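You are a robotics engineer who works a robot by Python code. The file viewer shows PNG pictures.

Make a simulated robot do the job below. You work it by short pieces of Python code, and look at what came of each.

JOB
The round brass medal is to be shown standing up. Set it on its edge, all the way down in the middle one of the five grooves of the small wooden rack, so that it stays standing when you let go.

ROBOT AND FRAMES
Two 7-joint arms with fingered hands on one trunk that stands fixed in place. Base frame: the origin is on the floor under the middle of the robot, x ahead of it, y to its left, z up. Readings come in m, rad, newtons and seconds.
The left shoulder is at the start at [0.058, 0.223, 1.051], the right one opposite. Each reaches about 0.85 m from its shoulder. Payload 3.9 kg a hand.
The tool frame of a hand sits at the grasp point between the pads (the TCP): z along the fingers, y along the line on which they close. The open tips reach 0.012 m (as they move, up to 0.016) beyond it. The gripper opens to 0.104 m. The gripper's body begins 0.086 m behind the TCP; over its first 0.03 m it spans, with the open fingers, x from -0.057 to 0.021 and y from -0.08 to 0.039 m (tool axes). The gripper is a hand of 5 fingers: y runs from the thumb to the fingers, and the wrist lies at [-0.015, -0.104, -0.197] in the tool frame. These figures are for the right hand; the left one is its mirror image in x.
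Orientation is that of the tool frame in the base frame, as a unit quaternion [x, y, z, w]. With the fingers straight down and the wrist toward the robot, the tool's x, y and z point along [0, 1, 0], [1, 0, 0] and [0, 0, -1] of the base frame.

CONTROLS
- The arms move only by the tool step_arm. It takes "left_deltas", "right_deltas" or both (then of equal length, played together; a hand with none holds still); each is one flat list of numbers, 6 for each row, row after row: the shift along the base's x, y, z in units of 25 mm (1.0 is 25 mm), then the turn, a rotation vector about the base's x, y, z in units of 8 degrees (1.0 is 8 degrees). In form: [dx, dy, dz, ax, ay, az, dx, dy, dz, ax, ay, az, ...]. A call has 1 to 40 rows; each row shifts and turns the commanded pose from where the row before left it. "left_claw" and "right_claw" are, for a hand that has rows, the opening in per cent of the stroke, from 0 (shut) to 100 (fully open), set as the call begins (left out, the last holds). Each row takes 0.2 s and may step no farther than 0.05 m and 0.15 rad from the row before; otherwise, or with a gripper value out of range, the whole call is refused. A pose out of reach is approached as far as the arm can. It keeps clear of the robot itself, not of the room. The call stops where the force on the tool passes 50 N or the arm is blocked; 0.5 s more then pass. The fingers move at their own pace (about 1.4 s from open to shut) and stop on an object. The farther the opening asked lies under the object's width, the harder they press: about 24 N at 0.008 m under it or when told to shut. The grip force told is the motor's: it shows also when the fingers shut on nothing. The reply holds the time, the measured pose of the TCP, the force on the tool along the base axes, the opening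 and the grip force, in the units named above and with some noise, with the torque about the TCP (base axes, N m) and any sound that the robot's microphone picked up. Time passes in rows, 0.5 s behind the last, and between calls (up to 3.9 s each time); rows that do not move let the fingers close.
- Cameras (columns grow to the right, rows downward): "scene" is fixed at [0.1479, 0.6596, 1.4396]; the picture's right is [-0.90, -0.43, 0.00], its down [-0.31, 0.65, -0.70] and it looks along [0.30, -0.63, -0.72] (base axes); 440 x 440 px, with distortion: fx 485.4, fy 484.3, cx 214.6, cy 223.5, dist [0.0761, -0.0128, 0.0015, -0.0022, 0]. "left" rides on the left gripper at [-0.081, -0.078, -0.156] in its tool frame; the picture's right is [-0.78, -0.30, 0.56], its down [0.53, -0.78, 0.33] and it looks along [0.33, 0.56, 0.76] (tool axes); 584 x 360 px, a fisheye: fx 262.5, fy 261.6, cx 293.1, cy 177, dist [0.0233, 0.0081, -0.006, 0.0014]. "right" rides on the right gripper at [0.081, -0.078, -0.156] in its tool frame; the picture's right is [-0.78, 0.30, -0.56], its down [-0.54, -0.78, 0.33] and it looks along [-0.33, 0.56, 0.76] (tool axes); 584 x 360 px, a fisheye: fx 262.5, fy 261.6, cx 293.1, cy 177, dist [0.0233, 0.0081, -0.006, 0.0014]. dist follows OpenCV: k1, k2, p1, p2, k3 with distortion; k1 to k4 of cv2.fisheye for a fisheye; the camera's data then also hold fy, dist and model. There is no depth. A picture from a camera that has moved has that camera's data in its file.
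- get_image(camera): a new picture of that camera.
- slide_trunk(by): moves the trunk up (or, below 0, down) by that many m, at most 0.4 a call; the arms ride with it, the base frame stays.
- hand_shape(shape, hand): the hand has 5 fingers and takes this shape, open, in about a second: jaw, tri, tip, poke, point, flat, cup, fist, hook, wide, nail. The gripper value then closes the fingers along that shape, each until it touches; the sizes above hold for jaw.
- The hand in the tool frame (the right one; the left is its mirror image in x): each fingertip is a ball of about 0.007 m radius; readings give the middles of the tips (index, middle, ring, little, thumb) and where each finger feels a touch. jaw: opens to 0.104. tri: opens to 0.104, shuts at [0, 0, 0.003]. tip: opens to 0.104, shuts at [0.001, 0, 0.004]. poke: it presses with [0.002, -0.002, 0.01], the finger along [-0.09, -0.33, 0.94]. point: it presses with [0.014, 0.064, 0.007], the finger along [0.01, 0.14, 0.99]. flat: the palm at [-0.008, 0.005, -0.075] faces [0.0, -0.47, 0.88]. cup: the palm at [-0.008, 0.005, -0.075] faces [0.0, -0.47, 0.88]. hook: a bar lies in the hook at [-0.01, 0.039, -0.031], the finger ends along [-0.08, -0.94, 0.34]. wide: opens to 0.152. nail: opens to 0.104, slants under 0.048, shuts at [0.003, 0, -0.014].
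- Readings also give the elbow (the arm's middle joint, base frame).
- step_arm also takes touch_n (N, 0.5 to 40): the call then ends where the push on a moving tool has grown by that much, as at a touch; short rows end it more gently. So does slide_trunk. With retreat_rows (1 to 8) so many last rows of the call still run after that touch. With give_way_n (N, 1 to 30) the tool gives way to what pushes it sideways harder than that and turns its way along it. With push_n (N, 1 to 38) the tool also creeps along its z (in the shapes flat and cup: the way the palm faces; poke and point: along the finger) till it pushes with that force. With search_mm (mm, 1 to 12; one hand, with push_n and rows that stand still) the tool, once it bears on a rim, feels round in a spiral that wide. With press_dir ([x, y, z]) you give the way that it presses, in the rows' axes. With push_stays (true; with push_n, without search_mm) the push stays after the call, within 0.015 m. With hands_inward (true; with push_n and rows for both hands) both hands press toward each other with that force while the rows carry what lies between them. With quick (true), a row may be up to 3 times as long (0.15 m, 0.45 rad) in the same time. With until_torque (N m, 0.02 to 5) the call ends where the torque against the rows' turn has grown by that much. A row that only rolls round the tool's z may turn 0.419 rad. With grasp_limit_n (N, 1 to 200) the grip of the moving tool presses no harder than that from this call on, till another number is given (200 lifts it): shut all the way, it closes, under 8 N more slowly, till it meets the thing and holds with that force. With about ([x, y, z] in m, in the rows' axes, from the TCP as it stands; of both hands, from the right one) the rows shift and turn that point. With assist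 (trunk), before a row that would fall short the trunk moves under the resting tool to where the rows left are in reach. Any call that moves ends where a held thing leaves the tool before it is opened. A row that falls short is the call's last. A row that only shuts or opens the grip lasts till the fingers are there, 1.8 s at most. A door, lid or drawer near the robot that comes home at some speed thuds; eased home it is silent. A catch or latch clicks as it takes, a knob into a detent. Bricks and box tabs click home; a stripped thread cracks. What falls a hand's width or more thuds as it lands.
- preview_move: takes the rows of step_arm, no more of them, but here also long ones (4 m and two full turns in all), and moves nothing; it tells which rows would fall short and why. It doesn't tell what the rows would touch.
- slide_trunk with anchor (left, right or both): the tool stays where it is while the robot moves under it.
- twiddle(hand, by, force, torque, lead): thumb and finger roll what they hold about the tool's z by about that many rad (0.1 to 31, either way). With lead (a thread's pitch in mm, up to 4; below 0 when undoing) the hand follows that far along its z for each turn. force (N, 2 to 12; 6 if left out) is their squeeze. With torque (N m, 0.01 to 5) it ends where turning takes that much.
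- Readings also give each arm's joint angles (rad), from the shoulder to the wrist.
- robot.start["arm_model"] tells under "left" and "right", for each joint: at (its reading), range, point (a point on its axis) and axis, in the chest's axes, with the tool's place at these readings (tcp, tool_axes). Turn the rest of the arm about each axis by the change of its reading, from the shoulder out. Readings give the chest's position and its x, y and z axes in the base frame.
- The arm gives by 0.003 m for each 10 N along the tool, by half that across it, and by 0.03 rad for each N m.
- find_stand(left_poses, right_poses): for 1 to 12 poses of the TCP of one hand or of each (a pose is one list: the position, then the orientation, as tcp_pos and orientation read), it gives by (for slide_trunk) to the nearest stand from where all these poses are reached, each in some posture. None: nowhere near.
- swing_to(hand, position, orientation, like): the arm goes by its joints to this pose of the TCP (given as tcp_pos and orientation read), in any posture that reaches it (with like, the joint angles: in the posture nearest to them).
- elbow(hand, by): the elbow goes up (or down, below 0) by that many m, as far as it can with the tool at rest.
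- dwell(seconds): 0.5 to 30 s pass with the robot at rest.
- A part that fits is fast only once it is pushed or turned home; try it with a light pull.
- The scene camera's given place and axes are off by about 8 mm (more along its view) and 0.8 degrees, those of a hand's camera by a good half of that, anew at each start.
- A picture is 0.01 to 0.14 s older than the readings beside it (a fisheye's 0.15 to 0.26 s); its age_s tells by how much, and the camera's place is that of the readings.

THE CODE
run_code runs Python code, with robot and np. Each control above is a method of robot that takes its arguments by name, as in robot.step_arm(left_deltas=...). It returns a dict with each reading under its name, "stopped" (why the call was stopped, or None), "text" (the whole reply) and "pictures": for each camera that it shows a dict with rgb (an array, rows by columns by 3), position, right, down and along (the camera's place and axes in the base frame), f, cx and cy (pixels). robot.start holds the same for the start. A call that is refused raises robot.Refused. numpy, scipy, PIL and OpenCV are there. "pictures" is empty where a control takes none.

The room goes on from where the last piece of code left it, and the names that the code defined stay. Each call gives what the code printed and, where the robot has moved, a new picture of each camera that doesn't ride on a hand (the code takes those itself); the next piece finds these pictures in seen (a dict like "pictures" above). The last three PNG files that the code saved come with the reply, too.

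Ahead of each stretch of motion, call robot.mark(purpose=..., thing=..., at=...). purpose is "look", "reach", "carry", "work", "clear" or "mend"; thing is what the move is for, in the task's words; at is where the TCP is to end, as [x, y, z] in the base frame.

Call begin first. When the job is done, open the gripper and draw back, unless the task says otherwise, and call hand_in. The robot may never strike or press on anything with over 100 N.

Request:
begin()

```text
The code runs in /workdir/runs/start0.
t: 0.0
left_tcp_pos: [0.3101, 0.4117, 1.0002]
left_orientation: [0.707, 0.707, 0.0, 0.0]
left_wrist_force: [0.1, 0.8, -0.1]
left_torque: [0.03, 0.03, 0.0]
left_gripper_width: 0.1038
left_finger_force: 0.0
left_shape: jaw
left_fingertips: [[-0.0059, 0.0579, 0.003], [0.0114, 0.059, 0.0045], [0.0276, 0.0599, 0.0011], [0.0435, 0.0566, -0.0184], [0.0, -0.0593, 0.0019]]
left_joint angles: [-0.314, 1.285, 1.326, 2.314, 1.604, -1.787, 0.475]
left_elbow: [0.0287, 0.5427, 0.9803]
right_tcp_pos: [0.5937, 0.0097, 0.9606]
right_orientation: [0.707, 0.707, -0.001, 0.0]
right_wrist_force: [0.3, 0.0, -0.5]
right_torque: [-0.01, 0.05, 0.01]
right_gripper_width: 0.1038
right_finger_force: 0.0
right_shape: jaw
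right_fingertips: [[0.0054, 0.0583, 0.003], [-0.0117, 0.0591, 0.0043], [-0.0285, 0.0588, 0.0], [-0.0431, 0.0564, -0.0187], [0.0002, -0.0591, 0.0015]]
right_joint angles: [1.84, 0.234, -1.37, 1.471, -2.101, 1.573, -1.96]
right_elbow: [0.3772, -0.2787, 1.0872]
trunk travel left (down, up): [-0.175, 0.216]
chest position: [0.0205, 0.0023, 1.0568]
chest axes: [[0.9858, -0.0001, -0.1677], [-0.0002, 1.0, -0.002], [0.1677, 0.002, 0.9858]]
at 0 s; pictures: scene
```

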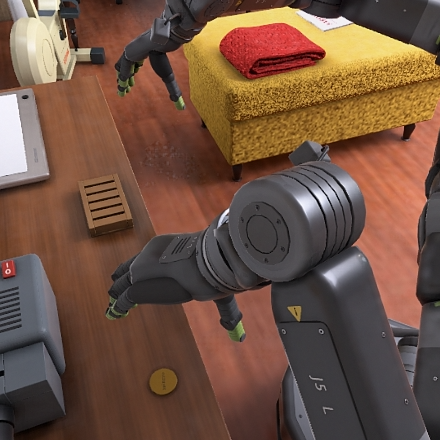

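```python
from PIL import Image
import cv2, json
print(robot.start.keys())
print({k:(v if k!='rgb' else v.shape) for k,v in robot.start['pictures']['scene'].items()})
pics={}
for c in ['scene','left','right']:
    r=robot.get_image(camera=c)
    p=r['pictures'][c]; pics[c]=p
    print(c,{k:(v if k!='rgb' else v.shape) for k,v in p.items()})
    im=Image.fromarray(p['rgb']); im.resize((im.width*2,im.height*2),Image.LANCZOS).save(f'{c}0.png')
print(robot.start['arm_model'])
```

```text
dict_keys(['stopped', 'text', 't', 'left_tcp_pos', 'left_orientation', 'left_wrist_force', 'left_torque', 'left_gripper_width', 'left_finger_force', 'left_shape', 'left_fingertips', 'left_joint angles', 'left_elbow', 'right_tcp_pos', 'right_orientation', 'right_wrist_force', 'right_torque', 'right_gripper_width', 'right_finger_force', 'right_shape', 'right_fingertips', 'right_joint angles', 'right_elbow', 'trunk travel left (down, up)', 'chest position', 'chest axes', 'pictures', 'arm_model'])
{'position': array([0.1479, 0.6596, 1.4396]), 'right': array([-0.9015, -0.4328,  0.    ]), 'down': array([-0.3108,  0.6473, -0.696 ]), 'along': array([ 0.3012, -0.6274, -0.718 ]), 'f': 485.4, 'cx': 214.6, 'cy': 223.5, 'fy': 484.3, 'dist': array([ 0.0761, -0.0128,  0.0015, -0.0022,  0.    ]), 'model': 'radial', 'age_s': 0.089, 'rgb': (440, 440, 3)}
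scene {'position': array([0.1479, 0.6596, 1.4396]), 'right': array([-0.9015, -0.4328,  0.    ]), 'down': array([-0.3108,  0.6473, -0.696 ]), 'along': array([ 0.3012, -0.6274, -0.718 ]), 'f': 485.4, 'cx': 214.6, 'cy': 223.5, 'fy': 484.3, 'dist': array([ 0.0761, -0.0128,  0.0015, -0.0022,  0.    ]), 'model': 'radial', 'age_s': 0.089, 'rgb': (440, 440, 3)}
left {'position': array([0.2338, 0.3317, 1.1555]), 'right': array([-0.297 , -0.7761, -0.5562]), 'down': array([-0.7764,  0.5354, -0.3325]), 'along': array([ 0.5559,  0.3331, -0.7616]), 'f': 262.5, 'cx': 293.1, 'cy': 177.0, 'fy': 261.6, 'dist': array([ 0.0233,  0.0081, -0.006 ,  0.0014]), 'model': 'fisheye', 'age_s': 0.185, 'rgb': (360, 584, 3)}
right {'position': array([0.5178, 0.0916, 1.1147]), 'right': array([ 0.2958, -0.7756,  0.5576]), 'down': array([-0.7777, -0.5345, -0.3309]), 'along': array([ 0.5546, -0.3358, -0.7613]), 'f': 262.5, 'cx': 293.1, 'cy': 177.0, 'fy': 261.6, 'dist': array([ 0.0233,  0.0081, -0.006 ,  0.0014]), 'model': 'fisheye', 'age_s': 0.249, 'rgb': (360, 584, 3)}
{'left': {'at': [-0.31433, 1.28404, 1.32593, 2.31431, 1.60361, -1.78722, 0.47438], 'range': [[-1.15192, 2.96706], [-0.40143, 2.56563], [-2.56563, 2.56563], [0.03491, 2.51327], [-2.86234, 2.86234], [-2.00713, 2.00713], [-3.00197, 3.00197]], 'point': [[0.0386, 0.1515, 0.0008], [0.0386, 0.221, 0.0009], [0.03, 0.3153, -0.0254], [0.0203, 0.5408, -0.0705], [0.0686, 0.5152, 0.0119], [0.159, 0.423, 0.1719], [0.199, 0.4231, 0.1341]], 'axis': [[0.0003, -1.0, -0.0019], [0.9514, 0.0009, -0.3081], [0.0875, -0.9596, 0.2673], [0.8514, -0.0673, -0.5202], [-0.4399, 0.4486, -0.778], [-0.3135, -0.8885, -0.3351], [-0.7274, -0.0021, 0.6862]], 'slides': [False, False, False, False, False, False, False], 'tcp': [0.2951, 0.4086, -0.0051], 'tool_axes': [[0.0001, 1.0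, 0.0032], [0.9858, -0.0007, 0.168], [0.168, 0.0031, -0.9858]]}, 'right': {'at': [1.8401, 0.23457, -1.37078, 1.47166, -2.10068, 1.57219, -1.95913], 'range': [[-1.15192, 2.96706], [-0.40143, 2.56563], [-2.56563, 2.56563], [0.03491, 2.51327], [-2.86234, 2.86234], [-2.00713, 2.00713], [-3.00197, 3.00197]], 'point': [[0.0387, -0.1556, 0.0002], [0.0387, -0.2251, 0.0], [0.1308, -0.248, 0.0255], [0.3491, -0.2823, 0.0901], [0.3924, -0.1993, 0.1218], [0.4455, -0.009, 0.1791], [0.4855, -0.0089, 0.1413]], 'axis': [[0.0003, -1.0, -0.0019], [0.2673, 0.0019, -0.9636], [0.9373, -0.2326, 0.2595], [-0.3064, -0.1952, 0.9317], [0.2581, 0.9251, 0.2786], [-0.6358, 0.3798, -0.672], [0.7271, 0.0024, -0.6865]], 'slides': [False, False, False, False, False, False, False], 'tcp': [0.5815, 0.0065, 0.0021], 'tool_axes': [[-0.0009, 1.0, 0.0025], [0.9859, 0.0005, 0.1675], [0.1675, 0.0027, -0.9859]]}}
at 0 s; pictures: scene0.png, left0.png, right0.png
```

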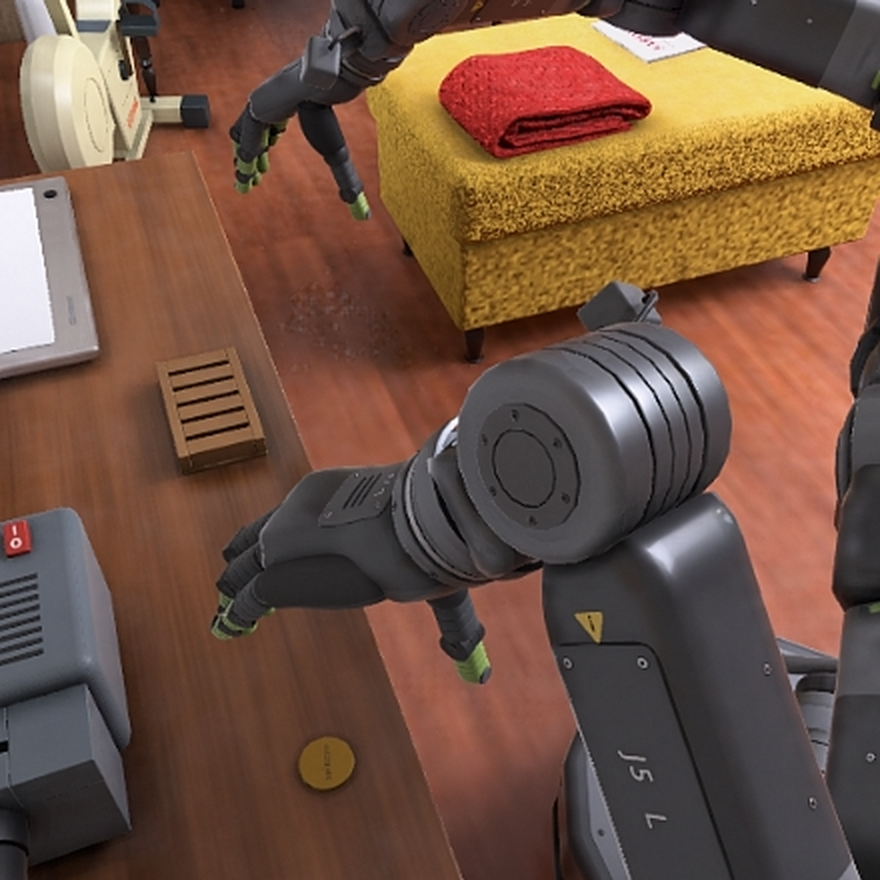

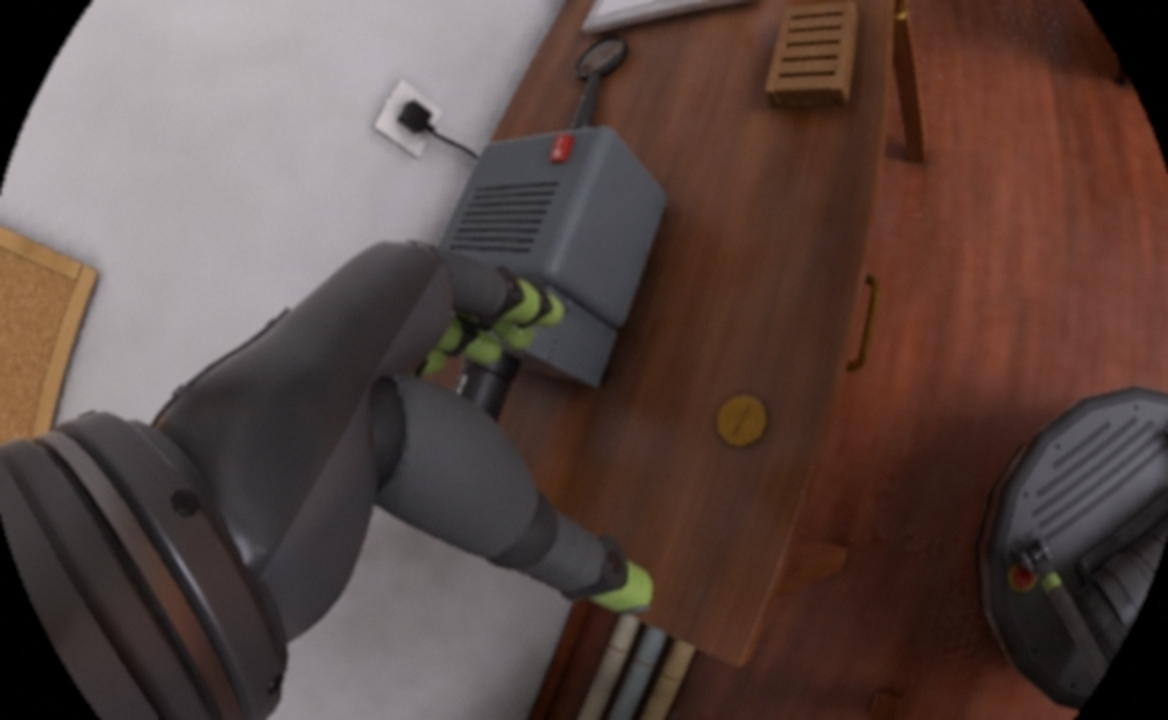

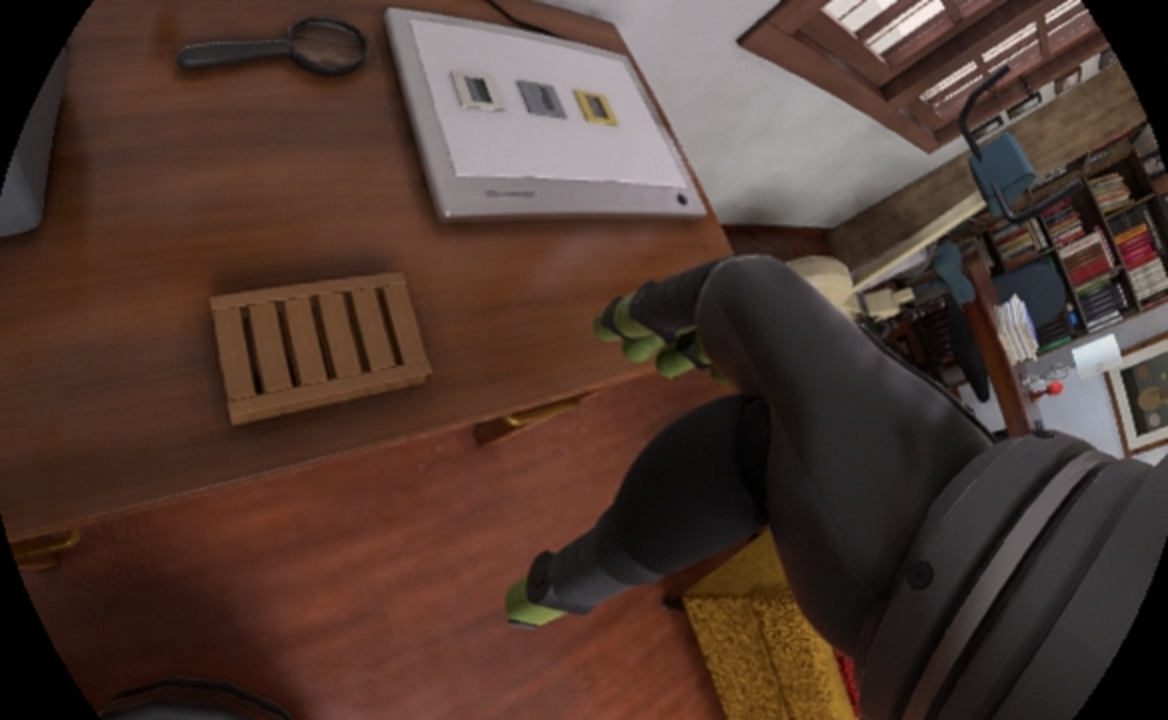

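```python
from scipy.spatial.transform import Rotation as Rot
def avg(cam,n=8):
    L=[robot.get_image(camera=cam)['pictures'][cam] for _ in range(n)]
    p=dict(L[-1]); p['rgb']=np.mean([l['rgb'].astype(float) for l in L],0)
    for k in ['position','right','down','along']:
        p[k]=np.mean([l[k] for l in L],0)
    return p
def KK(p): return np.array([[p['f'],0,p['cx']],[0,p['fy'],p['cy']],[0,0,1.]])
def RR(p): return np.array([p['right'],p['down'],p['along']])
def ray(p,uv):
    uv=np.array(uv,float).reshape(-1,1,2)
    if p['model']=='fisheye':
        xy=(uv[:,0]-[p['cx'],p['cy']])/[p['f'],p['fy']]
        td=np.linalg.norm(xy,axis=1); th=td.copy(); k=p['dist']
        for _ in range(20):
            th=td/(1+k[0]*th**2+k[1]*th**4+k[2]*th**6+k[3]*th**8)
        d=np.c_[xy/np.maximum(td,1e-9)[:,None]*np.sin(th)[:,None],np.cos(th)]
    else:
        n=cv2.undistortPoints(uv,KK(p),np.array(p['dist'],float))[:,0]
        d=np.c_[n,np.ones(len(n))]
    d=d@RR(p); d/=np.linalg.norm(d,axis=1)[:,None]
    return d
def proj(p,X):
    X=np.array(X,float).reshape(-1,3); c=(X-p['position'])@RR(p).T
    if p['model']=='fisheye':
        r=np.linalg.norm(c[:,:2],axis=1); th=np.arctan2(r,c[:,2]); k=p['dist']
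        td=th*(1+k[0]*th**2+k[1]*th**4+k[2]*th**6+k[3]*th**8)
        return c[:,:2]/np.maximum(r,1e-12)[:,None]*td[:,None]*[p['f'],p['fy']]+[p['cx'],p['cy']]
    return cv2.projectPoints(c,np.zeros(3),np.zeros(3),KK(p),np.array(p['dist'],float))[0][:,0]
def onz(p,uv,z):
    d=ray(p,uv); return p['position']+d*((z-p['position'][2])/d[:,2])[:,None]
def tri(obs):
    A=np.zeros((3,3));b=np.zeros(3)
    for p,uv in obs:
        d=ray(p,uv)[0];M=np.eye(3)-np.outer(d,d);A+=M;b+=M@p['position']
    X=np.linalg.solve(A,b)
    return X,[np.round(proj(p,X)[0]-uv,1) for p,uv in obs]
from PIL import ImageDraw
def crop(p,box,s,name=None,gain=1.0,pts=None,grid=10):
    x0,y0,x1,y1=box
    a=np.clip(p['rgb'][y0:y1,x0:x1]*gain,0,255).astype(np.uint8)
    im=Image.fromarray(a).resize(((x1-x0)*s,(y1-y0)*s),Image.BICUBIC)
    d=ImageDraw.Draw(im)
    if grid:
        for x in range(-(-x0//grid)*grid,x1,grid):
            X=(x-x0+.5)*s; d.line([X,0,X,8],fill='white'); d.text((X+2,8),str(x),fill='white')
        for y in range(-(-y0//grid)*grid,y1,grid):
            Y=(y-y0+.5)*s; d.line([0,Y,8,Y],fill='white'); d.text((10,Y-5),str(y),fill='white')
    if pts is not None:
        for u,v in pts:
            X=(u-x0+.5)*s;Y=(v-y0+.5)*s; d.ellipse([X-2,Y-2,X+2,Y+2],outline='cyan')
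    if name: im.save(name)
    return im
P0={c:avg(c) for c in ['scene','left','right']}
crop(P0['scene'],(65,160,150,250),10,'a.png',1.4)
crop(P0['left'],(370,0,445,65),12,'b.png',1.7)
crop(P0['right'],(95,125,225,220),8,'c.png',1.7)
print(tri([(P0['scene'],(163,381)),(P0['left'],(370.6,209.5))]))
```

```text
(array([0.36481995, 0.39578409, 0.7800235 ]), [array([-5.1, -4.1]), array([2.5, 5.6])])
at 0 s; pictures: a.png, b.png, c.png
```

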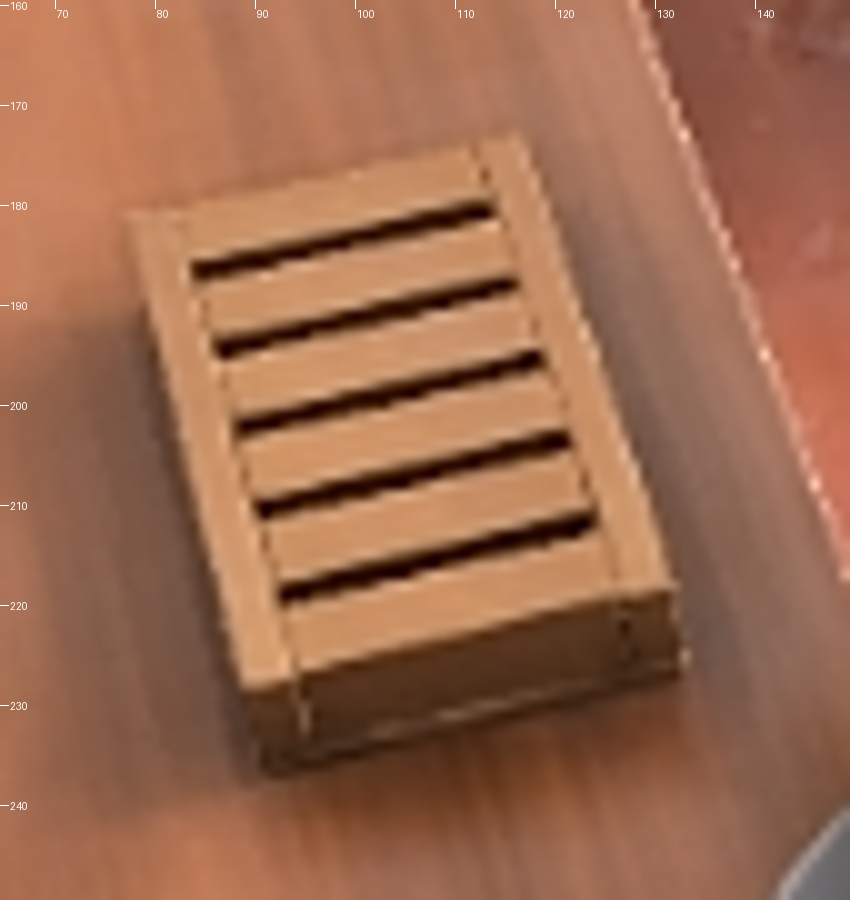

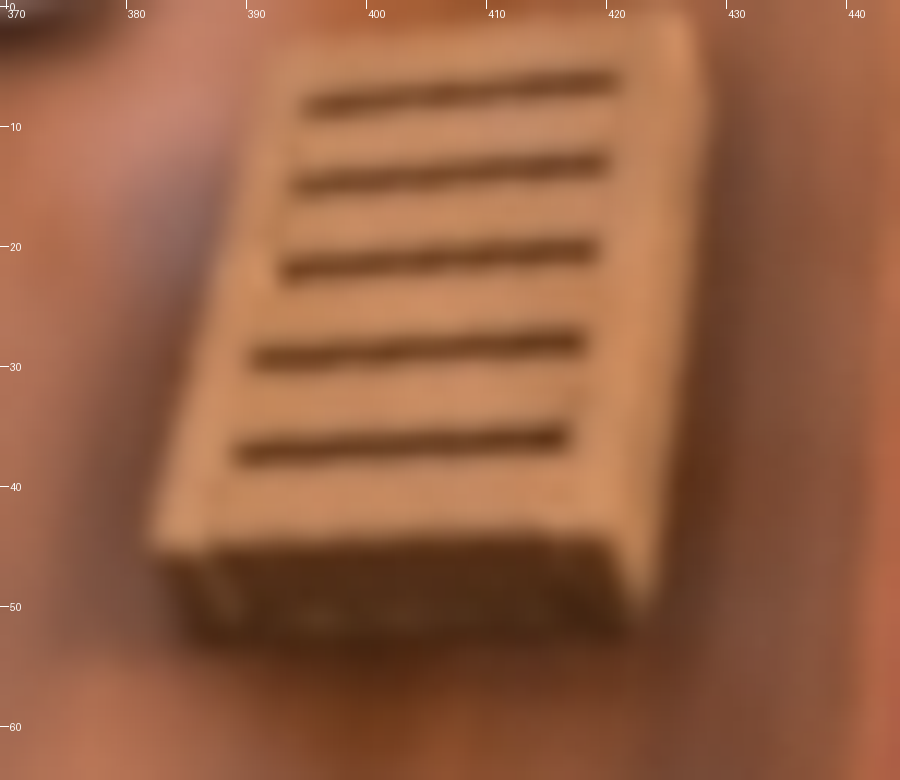

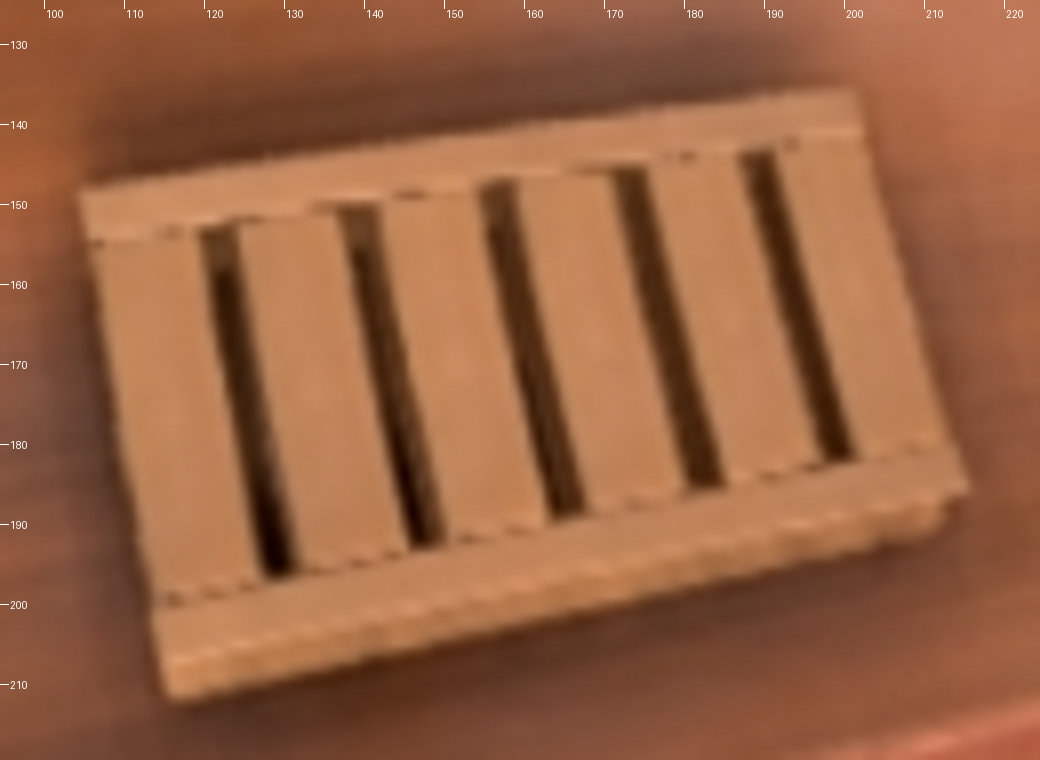

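```python
def cv(o,s,L): return [np.array([o[0]+x/s-.5,o[1]+y/s-.5]) for x,y in L]
S=cv((65,160),10,[(192,270),(494,208),(214,350),(518,283),(235,429),(543,357),(256,511),(570,437),(280,596),(596,520),(127,213),(521,132),(243,688),(673,585)])
Lf=cv((370,0),12,[(303,107),(619,82),(292,187),(609,163),(279,272),(598,251),(248,360),(586,342),(233,455),(570,438)])+[None,None]+cv((370,0),12,[(150,548),(612,535)])
Rt=cv((95,125),8,[(757,151),(838,461),(628,168),(708,488),(497,182),(568,517),(358,205),(426,547),(218,227),(279,577),(855,90),(968,490),(80,190),(163,665)])
for i in range(14):
    o=[(P0['scene'],S[i]),(P0['right'],Rt[i])]+([(P0['left'],Lf[i])] if Lf[i] is not None else [])
    X,e=tri(o); print(i,np.round(X,4),e, np.round(tri(o[1:])[0],4) if len(o)>2 else '')
crop(P0['scene'],(140,358,190,408),16,'a.png',1.6)
crop(P0['left'],(348,187,394,233),16,'b.png',2)
crop(P0['scene'],(0,200,260,440),4,'c.png',1.4,grid=20)
```

```text
0 [0.6989 0.1178 0.7999] [array([-2. , -1.7]), array([-2.3, -4.1]), array([4.3, 1.3])] [0.7013 0.1176 0.8011]
1 [0.6566 0.0776 0.8011] [array([-2.5, -1.8]), array([-2.7, -2.5]), array([4. , 1.1])] [0.6596 0.0777 0.8022]
2 [0.6829 0.1335 0.7983] [array([-2.1, -1.9]), array([-2.2, -3.6]), array([4.2, 1.6])] [0.6851 0.1334 0.8002]
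3 [0.6413 0.0931 0.7995] [array([-2.7, -1.9]), array([-2.7, -2.5]), array([4.2, 1.3])] [0.6442 0.0933 0.801 ]
4 [0.6674 0.1493 0.7969] [array([-2.4, -2. ]), array([-2.1, -2.9]), array([3.9, 1.6])] [0.6698 0.1492 0.7987]
5 [0.625  0.1093 0.7988] [array([-2.8, -1.7]), array([-2.7, -2.6]), array([4.3, 1.2])] [0.6281 0.1095 0.8   ]
6 [0.6511 0.1663 0.7968] [array([-2.7, -2. ]), array([-2.5, -3.7]), array([4.7, 1.7])] [0.6539 0.1663 0.7984]
7 [0.609  0.1253 0.7978] [array([-3.1, -1.7]), array([-2.7, -2.5]), array([4.5, 1.4])] [0.6121 0.1256 0.7992]
8 [0.6347 0.1823 0.7956] [array([-2.8, -2. ]), array([-2.4, -3.2]), array([4.5, 1.8])] [0.6375 0.1823 0.7974]
9 [0.5929 0.1417 0.7969] [array([-3.2, -1.8]), array([-2.7, -2.5]), array([4.7, 1.6])] [0.596  0.142  0.7987]
10 [0.7217 0.1045 0.7914] [array([-0., -0.]), array([-0. ,  0.1])] 
11 [0.6654 0.0507 0.7935] [array([-0.8, -0.3]), array([-0.2,  1.3])] 
12 [0.627  0.2047 0.7953] [array([-2.9, -2. ]), array([-2.4, -3.6]), array([4.8, 1.9])] [0.6299 0.2047 0.7969]
13 [0.5722 0.1495 0.795 ] [array([-3.7, -1.6]), array([-2.9, -2.3]), array([5. , 1.5])] [0.5759 0.1501 0.7961]
at 0 s; pictures: a.png, b.png, c.png
```

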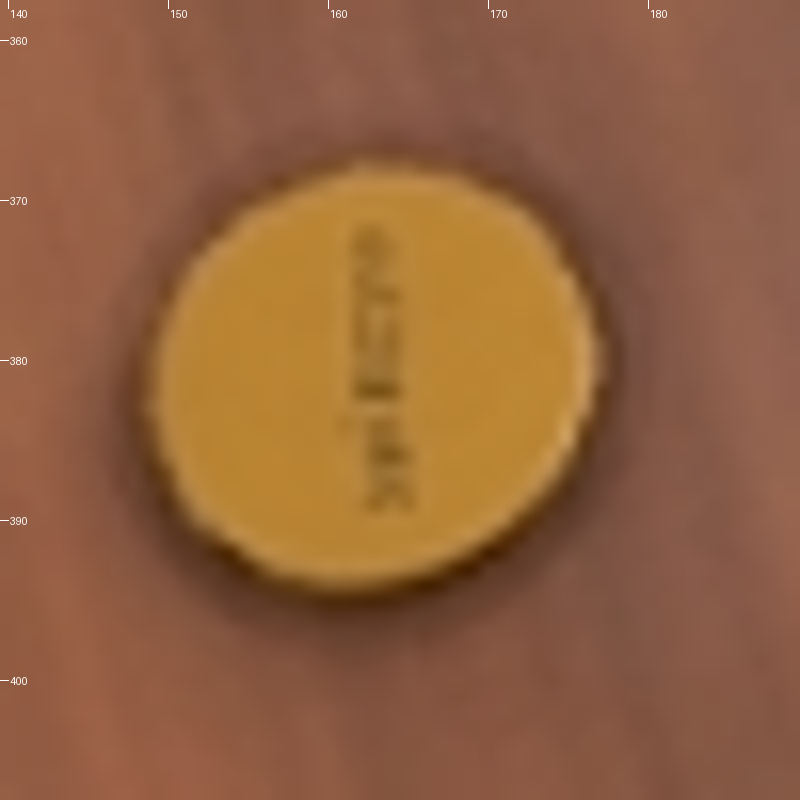

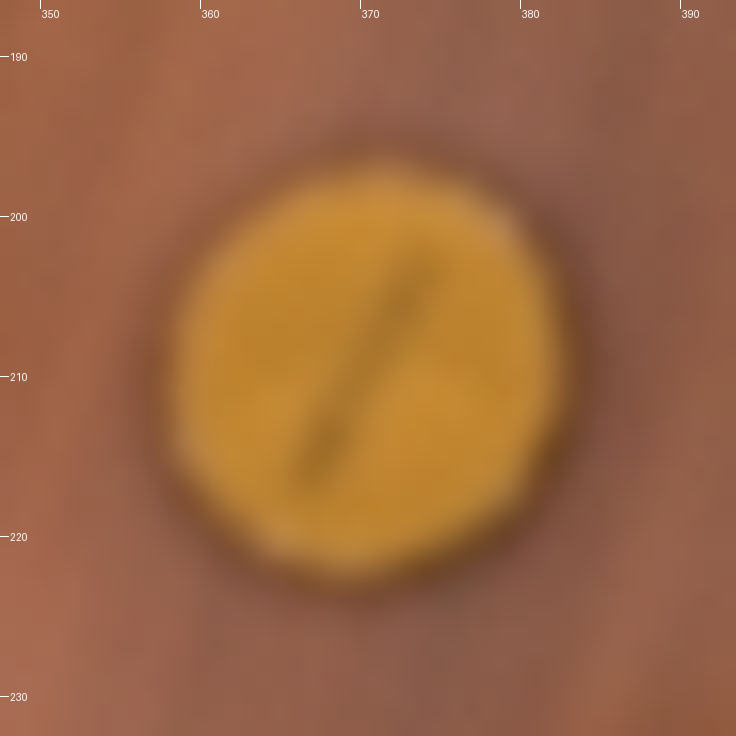

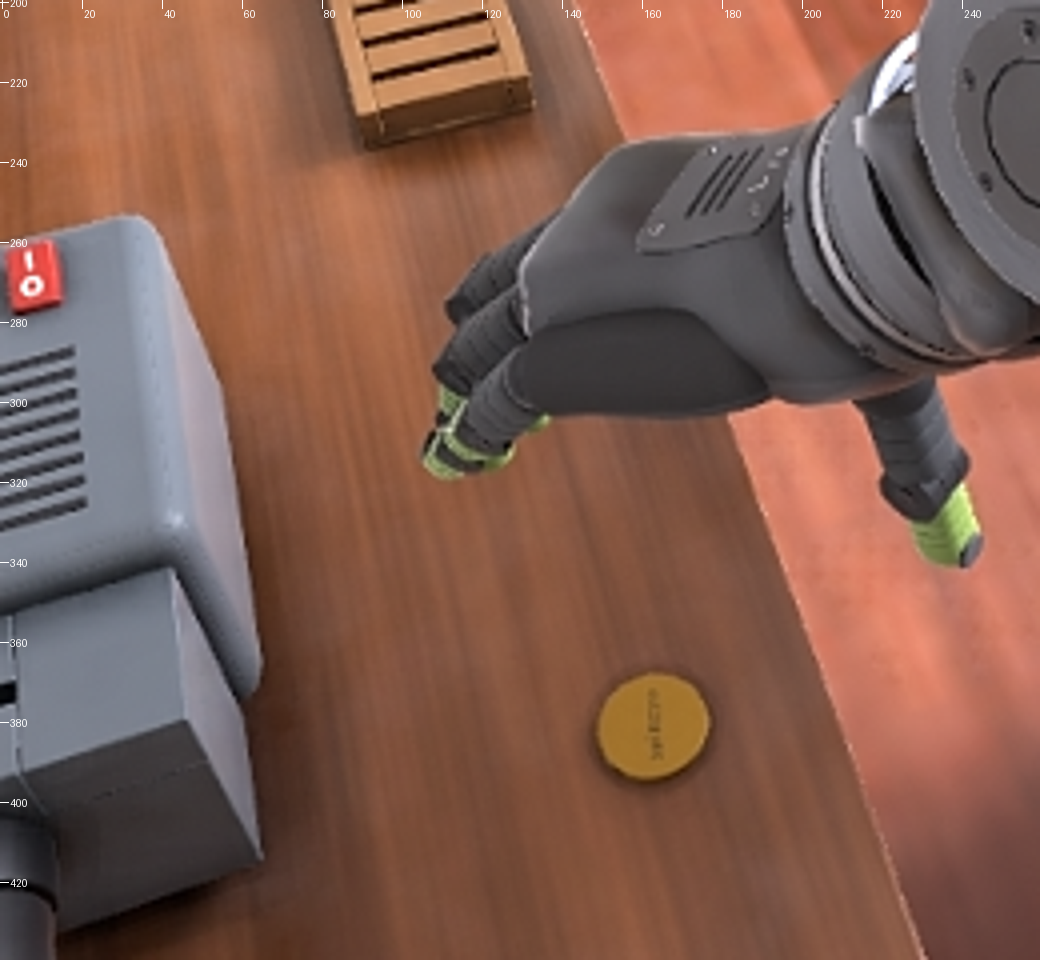

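```python
st=robot.start
def tips(r,h):
    R=Rot.from_quat(r[h+'_orientation']); return np.array(r[h+'_tcp_pos'])+R.apply(np.array(r[h+'_fingertips']))
TL=tips(st,'left');TR=tips(st,'right')
a=crop(P0['scene'],(95,280,255,355),6,None,1.4,pts=proj(P0['scene'],TL))
b=crop(P0['scene'],(85,55,245,125),6,None,1.4,pts=proj(P0['scene'],TR))
im=Image.new('RGB',(960,a.height+b.height));im.paste(a,(0,0));im.paste(b,(0,a.height));im.save('a.png')
crop(P0['left'],(200,120,460,350),4,'b.png',1.9,pts=proj(P0['left'],TL),grid=20)
crop(P0['right'],(160,80,400,330),4,'c.png',1.9,pts=proj(P0['right'],TR),grid=20)
```

```text
at 0 s; pictures: a.png, b.png, c.png
```

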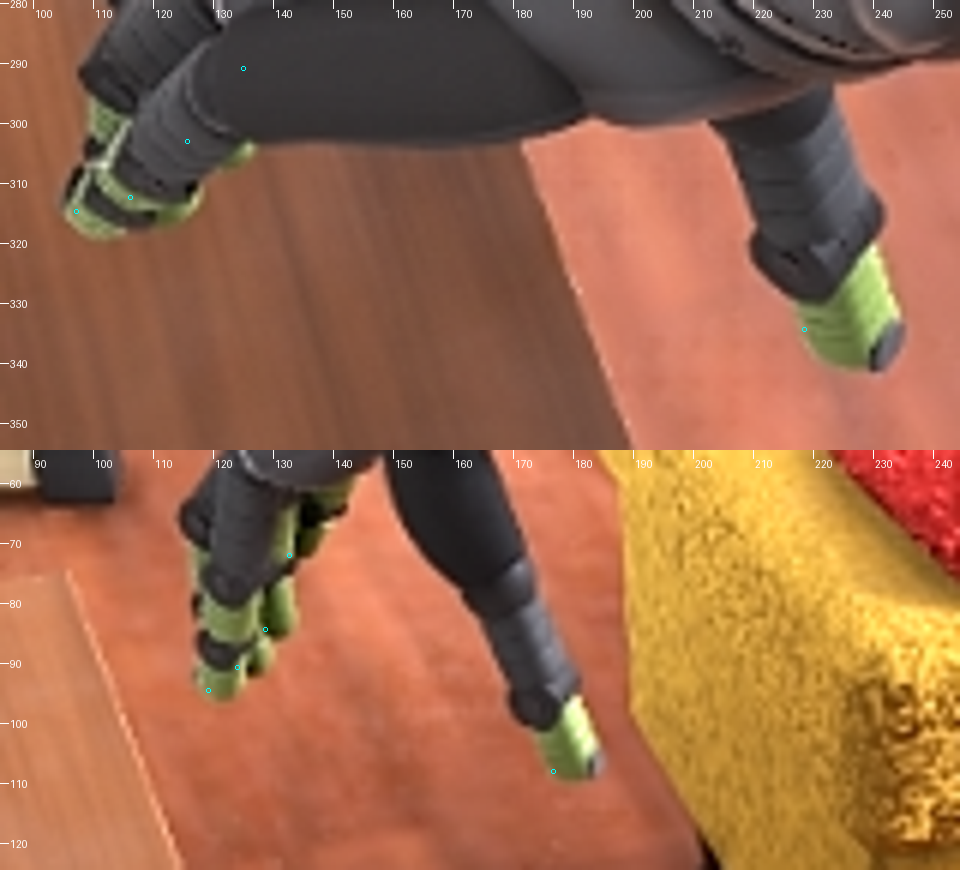

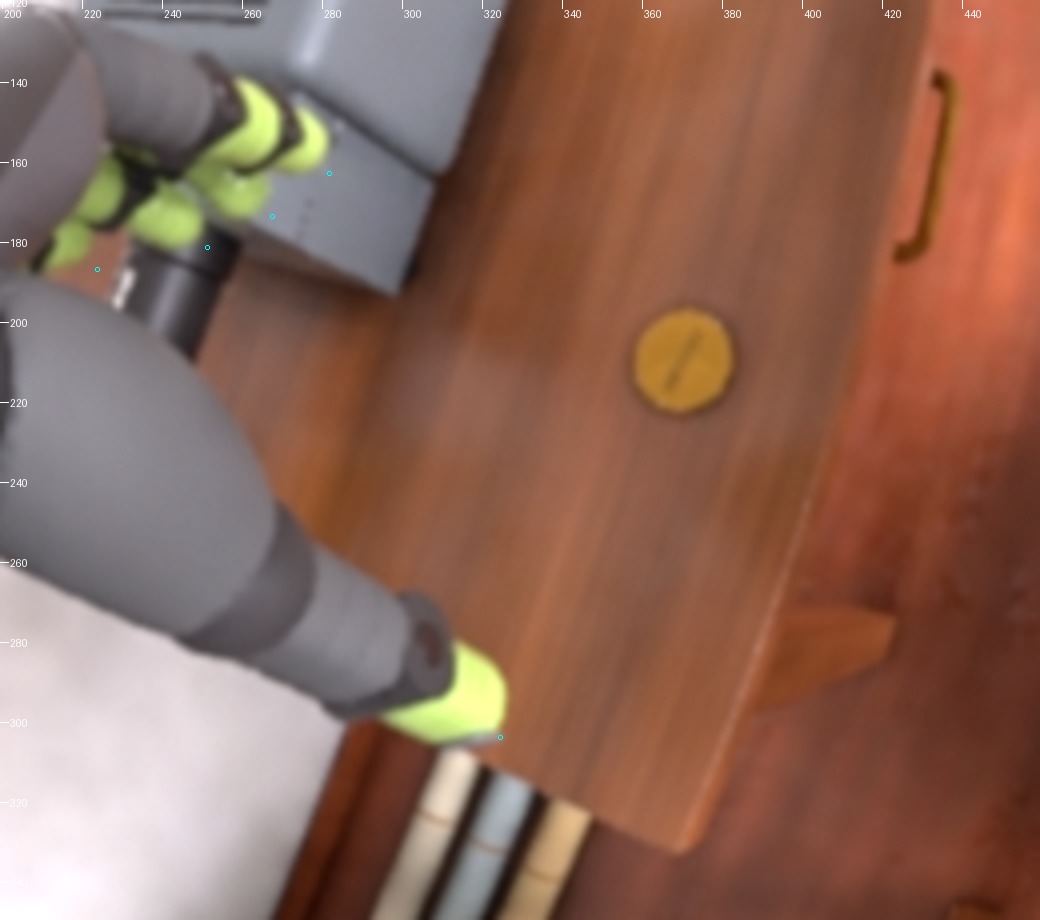

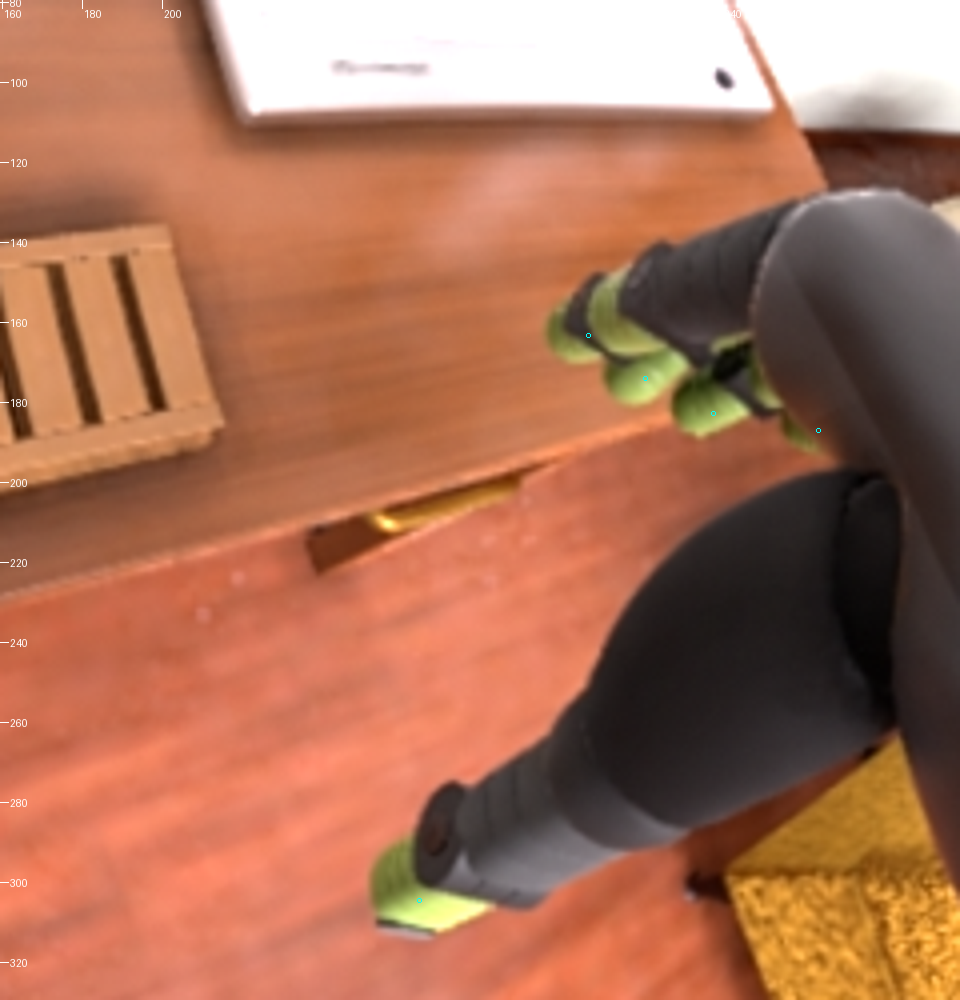

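```python
from scipy.optimize import least_squares
from scipy.ndimage import map_coordinates, gaussian_filter
# table edge: bright line search
def edge_pts(p,a,b,n,w=4):
    g=gaussian_filter(p['rgb'].sum(2),0.7); a=np.array(a,float);b=np.array(b,float)
    t=(b-a)/np.linalg.norm(b-a); nn=np.array([-t[1],t[0]]); out=[]
    for s in np.linspace(0,1,n):
        c=a+(b-a)*s; o=np.arange(-w,w+.01,.1)
        prof=np.mean([map_coordinates(g,((c+t*k)[None]+o[:,None]*nn).T[::-1],order=3) for k in range(-3,4)],0)
        out.append((c,nn,o,prof))
    return out
crop(P0['scene'],(80,60,260,440),3,'a.png',1.4,grid=20)
crop(P0['left'],(340,0,480,345),3,'b.png',1.9,grid=20)
crop(P0['right'],(0,170,340,290),4,'c.png',1.9,grid=20)
```

```text
at 0 s; pictures: a.png, b.png, c.png
```

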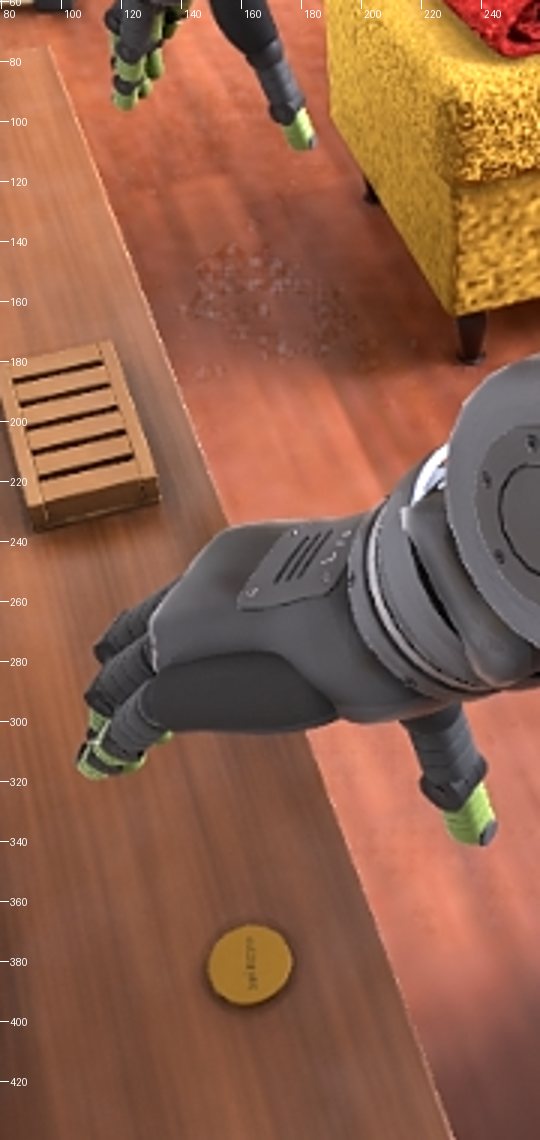

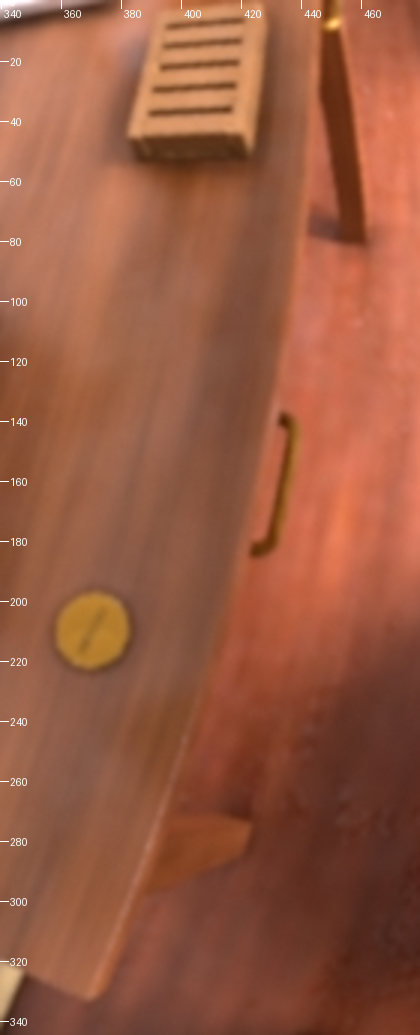

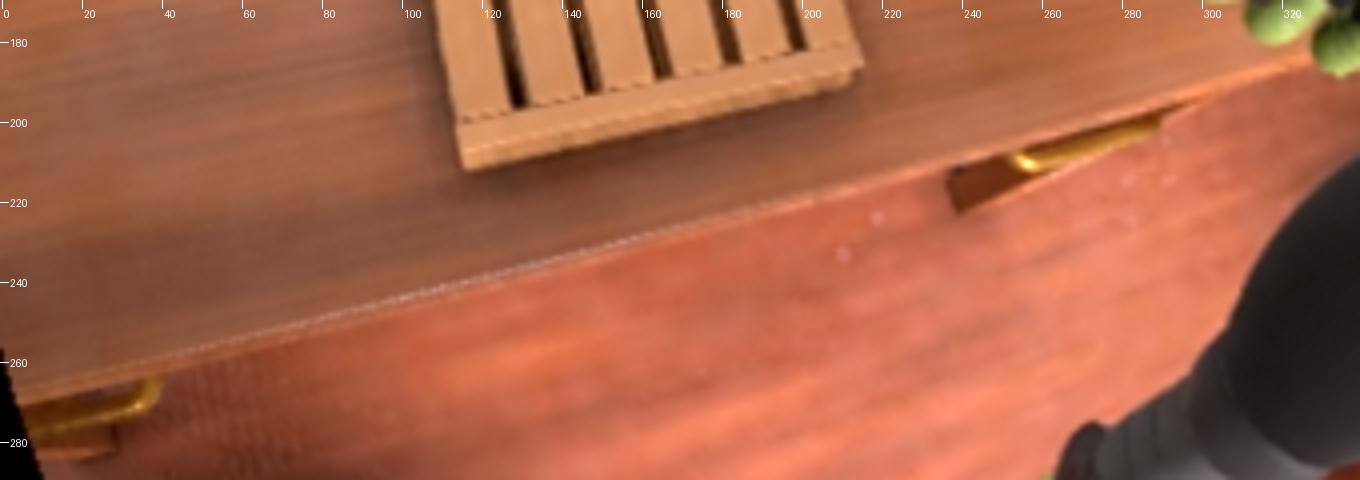

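```python
def ridge(p,pts,w=2.5,horiz=True):
    g=gaussian_filter(p['rgb'][...,1]+p['rgb'][...,2],0.6); out=[]
    for (u,v),t in pts:
        t=np.array(t,float);t/=np.linalg.norm(t);nn=np.array([-t[1],t[0]]);o=np.arange(-w,w+.01,.1);c=np.array([u,v],float)
        prof=np.mean([map_coordinates(g,((c+t*k)[None]+o[:,None]*nn).T[::-1],order=3) for k in range(-4,5)],0)
        out.append(c+nn*o[np.argmax(prof)])
    return np.array(out)
Es=ridge(P0['scene'],[((u,v),(.37,1)) for u,v in [(101.5,90),(116.5,130),(133,173),(141,195),(149,217),(191,328),(217,400),(224.5,420)]],1.5)
El=ridge(P0['left'],[((397,256),(-.33,1)),((389,279),(-.36,1)),((381,301),(-.38,1)),((374,320),(-.4,1))],2)
Er=ridge(P0['right'],[((u,v),(1,-.24)) for u,v in [(45,257),(75,250),(100,244),(125,237.5),(150,231.5),(175,225),(200,218.5)]],2)
print(Es,El,Er)
def disc_pts(p,c,r,n=36):
    rgb=p['rgb']; g=rgb[...,1]-rgb[...,2]*1.0
    out=[]
    for a in np.linspace(0,2*np.pi,n,endpoint=False):
        d=np.array([np.cos(a),np.sin(a)]); o=np.arange(r*.6,r*1.4,.05)
        pr=map_coordinates(rgb[...,0]+rgb[...,1]*2-rgb[...,2],(np.array(c)+o[:,None]*d).T[::-1],order=3)
        out.append(np.array(c)+d*o[np.argmin(np.gradient(pr))])
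    return np.array(out)
Ms=disc_pts(P0['scene'],(162.7,380.7),13.5); Ml=disc_pts(P0['left'],(370.3,209.4),12.5)
def corr(p,e):
    q=dict(p); R=RR(p); R2=Rot.from_rotvec(e[3:]).as_matrix()@R
    q['position']=p['position']+e[:3]@R; q['right'],q['down'],q['along']=R2; return q
def rackpts(cx,cy,yaw,z,pitch,gl,L,W):
    g=np.array([np.cos(yaw),np.sin(yaw),0]); e=np.array([g[1],-g[0],0]); c=np.array([cx,cy,z]); o=[]
    for i in range(5):
        for s in (1,-1): o.append(c+e*(2-i)*pitch+g*s*gl/2)
    for a in (1,-1):
        for s in (1,-1): o.append(c+e*a*L/2+g*s*W/2)
    return np.array(o)
tipobs={'left':[(TL[0],(274,154.5)),(TL[1],(259,166)),(TL[2],(242,174)),(TL[4],(315.5,293.5))],
        'right':[(TR[0],(303.5,162)),(TR[1],(318.5,173.5)),(TR[2],(335,181.5)),(TR[4],(262,301))],
        'scene':[(TL[4],(234.5,334.5)),(TR[4],(179,105.5)),(TR[0],(121,92)),(TL[3],(111,313.5))]}
cams=['scene','left','right']
def res(x,show=False):
    C={c:corr(P0[c],x[6*i:6*i+6]) for i,c in enumerate(cams)}
    rk=x[18:26]; zt,ey,ed,mx,my,mr=x[26:32]; r=[]
    for i,c in enumerate(cams):
        s=1 if c=='scene' else .6
        r+=list(x[6*i:6*i+3]/(0.006*s))+list(x[6*i+3:6*i+6]/(0.011*s))
    RP=rackpts(*rk)
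    for c,O in zip(cams,[S,Lf,Rt]):
        uv=proj(C[c],RP)
        for i,o in enumerate(O):
            if o is not None: r+=list((uv[i]-o)/0.5)
        for X,o in tipobs[c]:
            d=proj(C[c],X)[0]-o; r+=list(d/1.5)
            if show: print(c,np.round(d,1))
    n=np.array([np.cos(ey),np.sin(ey)])
    for c,E in zip(cams,[Es,El,Er]):
        d=onz(C[c],E,zt)[:,:2]@n-ed; r+=list(d/0.001)
        if show: print(c,np.round(d*1000,1))
    for c,M in zip(cams,[Ms,Ml]):
        d=np.linalg.norm(onz(C[c],M,zt+.0035)[:,:2]-[mx,my],axis=1)-mr; r+=list(d/0.0015)
    # rack bottom corners
    for c,i,o in [('scene',12,(91,236.5)),('scene',13,(133,226.5)),('right',13,(116,211.3)),('right',11,(212,189.5)),('left',12,(385.5,52.5)),('left',13,(423,51.5))]:
        X=RP[i].copy();X[2]=zt; d=proj(C[c],X)[0]-o; r+=list(d/0.8)
        if show: print('bot',c,np.round(d,1))
    return np.array(r)
x0=np.r_[np.zeros(18),.646,.129,.76,.797,.0225,.058,.13,.078,.775,.76,.47,.365,.396,.02]
sol=least_squares(res,x0,x_scale=0.01); x=sol.x; res(x,True)
sd=np.sqrt(np.diag(np.linalg.inv(sol.jac.T@sol.jac)))
np.set_printoptions(precision=4,suppress=True,linewidth=150)
print(sol.cost);print(x[:18].reshape(3,6));print(x[18:26],sd[18:26]);print(x[26:],sd[26:])
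CE={c:x[6*i:6*i+6] for i,c in enumerate(cams)}
print('medal to edge',x[29:31]@[np.cos(x[27]),np.sin(x[27])]-x[28],'rack to edge',x[18:20]@[np.cos(x[27]),np.sin(x[27])]-x[28])
```

```text
[[101.5         90.        ]
 [116.31242763 130.06940178]
 [132.62485526 173.13880355]
 [141.         195.        ]
 [149.65650329 216.75709378]
 [191.28135855 327.89589734]
 [216.90621382 400.03470089]
 [223.46835197 420.38170977]] [[397.94962865 256.31337745]
 [389.84679867 279.30484752]
 [381.65434851 301.24865243]
 [374.         320.        ]] [[ 45.09334918 257.38895492]
 [ 75.09334918 250.38895492]
 [100.0233373  244.09723873]
 [125.11668648 237.98619365]
 [150.09334918 231.88895492]
 [175.09334918 225.38895492]
 [200.42007131 220.25029714]]
scene [ 0.7 -0.5]
scene [ 0.  -0.1]
scene [-0.2  0.2]
scene [0.7 1. ]
left [-0.7  0.5]
left [ 0.2 -0.2]
left [ 1.4 -0.3]
left [-0.9 -0.7]
right [0.5 0.4]
right [-0.2 -0.5]
right [0.2 0.2]
right [-0.2  0.7]
scene [ 0.5  1.2  0.9  0.5 -0.6 -1.4 -0.4  0.7]
left [0.1 0.4 0.4 0.6]
right [ 0.2 -0.1  0.1 -0.1 -0.4 -0.3 -2.4]
bot scene [0.2 0.2]
bot scene [ 0.  -0.1]
bot right [-0.5  0.4]
bot right [-0.9  1.2]
bot left [0.3 0.1]
bot left [0.  0.3]
25.698565417733708
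[[-0.0058  0.0019  0.0092  0.001  -0.     -0.0048]
 [ 0.0046  0.0044 -0.0031  0.0113 -0.0131 -0.0048]
 [ 0.0022  0.0012 -0.0023 -0.0013  0.0002 -0.0028]]
[0.65   0.1252 0.7848 0.7848 0.024  0.0594 0.1393 0.0788] [0.0016 0.0011 0.0037 0.0021 0.0002 0.0004 0.0008 0.0006]
[0.762  0.7856 0.4732 0.3657 0.3938 0.0197] [0.0022 0.0025 0.0011 0.001  0.0009 0.0002]
medal to edge 0.06386736169484397 rack to edge 0.0748630747784127
at 0 s; pictures: none, as the robot has not moved
```

```python
g=np.array([np.cos(np.pi/4),np.sin(np.pi/4),0]); e=np.array([g[1],-g[0],0]); up=np.array([0,0,1.])
def W(G,E,Z): return G*g+E*e+Z*up
def GE(X): X=np.array(X); return np.stack([X@g,X@e,X[...,2]],-1)
def frame(y,z):
    y=np.array(y,float);z=np.array(z,float);z/=np.linalg.norm(z);y-=z*(y@z);y/=np.linalg.norm(y)
    return Rot.from_matrix(np.c_[np.cross(y,z),y,z])
def pitched(yawdeg,pdeg):
    a=np.radians(yawdeg);h=np.array([np.cos(a),np.sin(a),0]);p=np.radians(pdeg)
    return frame(h*np.cos(p)+up*np.sin(p),h*np.sin(p)-up*np.cos(p))
def rows(poses):
    o=[]
    for (p0,R0),(p1,R1) in zip(poses[:-1],poses[1:]):
        o+=list((p1-p0)/0.025)+list(np.degrees((R1*R0.inv()).as_rotvec())/8)
    return [float(v) for v in o]
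def cur(r,h='left'): return (np.array(r[h+'_tcp_pos']),Rot.from_quat(r[h+'_orientation']))
c0=cur(st)
for yaw in (45,20,0):
    ps=[c0,(W(.50,-.02,.81),pitched(yaw,45)),(W(.44,-.02,.81),pitched(yaw,45)),(W(.445,-.02,.764),pitched(yaw,90)),(W(.461,-.02,.764),pitched(yaw,90)),(W(.44,0,.86),pitched(yaw,70)),(W(.548,.371,.86),pitched(-45,0)),(W(.548,.371,.80),pitched(-45,0))]
    r=robot.preview_move(left_deltas=rows(ps)); print(yaw,r['text'])
```

```text
45 left hand would fall short: row 1, 2, 3, 4, 5, 6, 7 (row 1: joint 4 at its end (1 is at the shoulder); short by 0.162 m and 0.908 rad; another posture of the arm reaches the last pose; with assist the robot looks for a place from which the rows are in reach)
left fingertips at the last pose, as now bent (base frame): [[0.686, 0.08, 0.798], [0.699, 0.091, 0.797], [0.712, 0.102, 0.801], [0.72, 0.115, 0.82], [0.608, 0.167, 0.799]]
20 left hand would fall short: row 1, 2, 3, 4, 5, 6 (row 1: joint 4 at its end (1 is at the shoulder); short by 0.154 m and 0.681 rad; another posture of the arm reaches the last pose; with assist the robot looks for a place from which the rows are in reach)
left fingertips at the last pose, as now bent (base frame): [[0.686, 0.08, 0.798], [0.699, 0.091, 0.797], [0.712, 0.102, 0.801], [0.72, 0.115, 0.82], [0.608, 0.167, 0.799]]
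0 left hand would fall short: row 1, 2, 3, 4, 5, 6 (row 1: joint 4 at its end (1 is at the shoulder); short by 0.143 m and 0.576 rad; another posture of the arm reaches the last pose; with assist the robot looks for a place from which the rows are in reach)
left fingertips at the last pose, as now bent (base frame): [[0.686, 0.08, 0.798], [0.699, 0.091, 0.797], [0.712, 0.102, 0.801], [0.72, 0.115, 0.82], [0.608, 0.167, 0.799]]
at 0 s; pictures: scene
```

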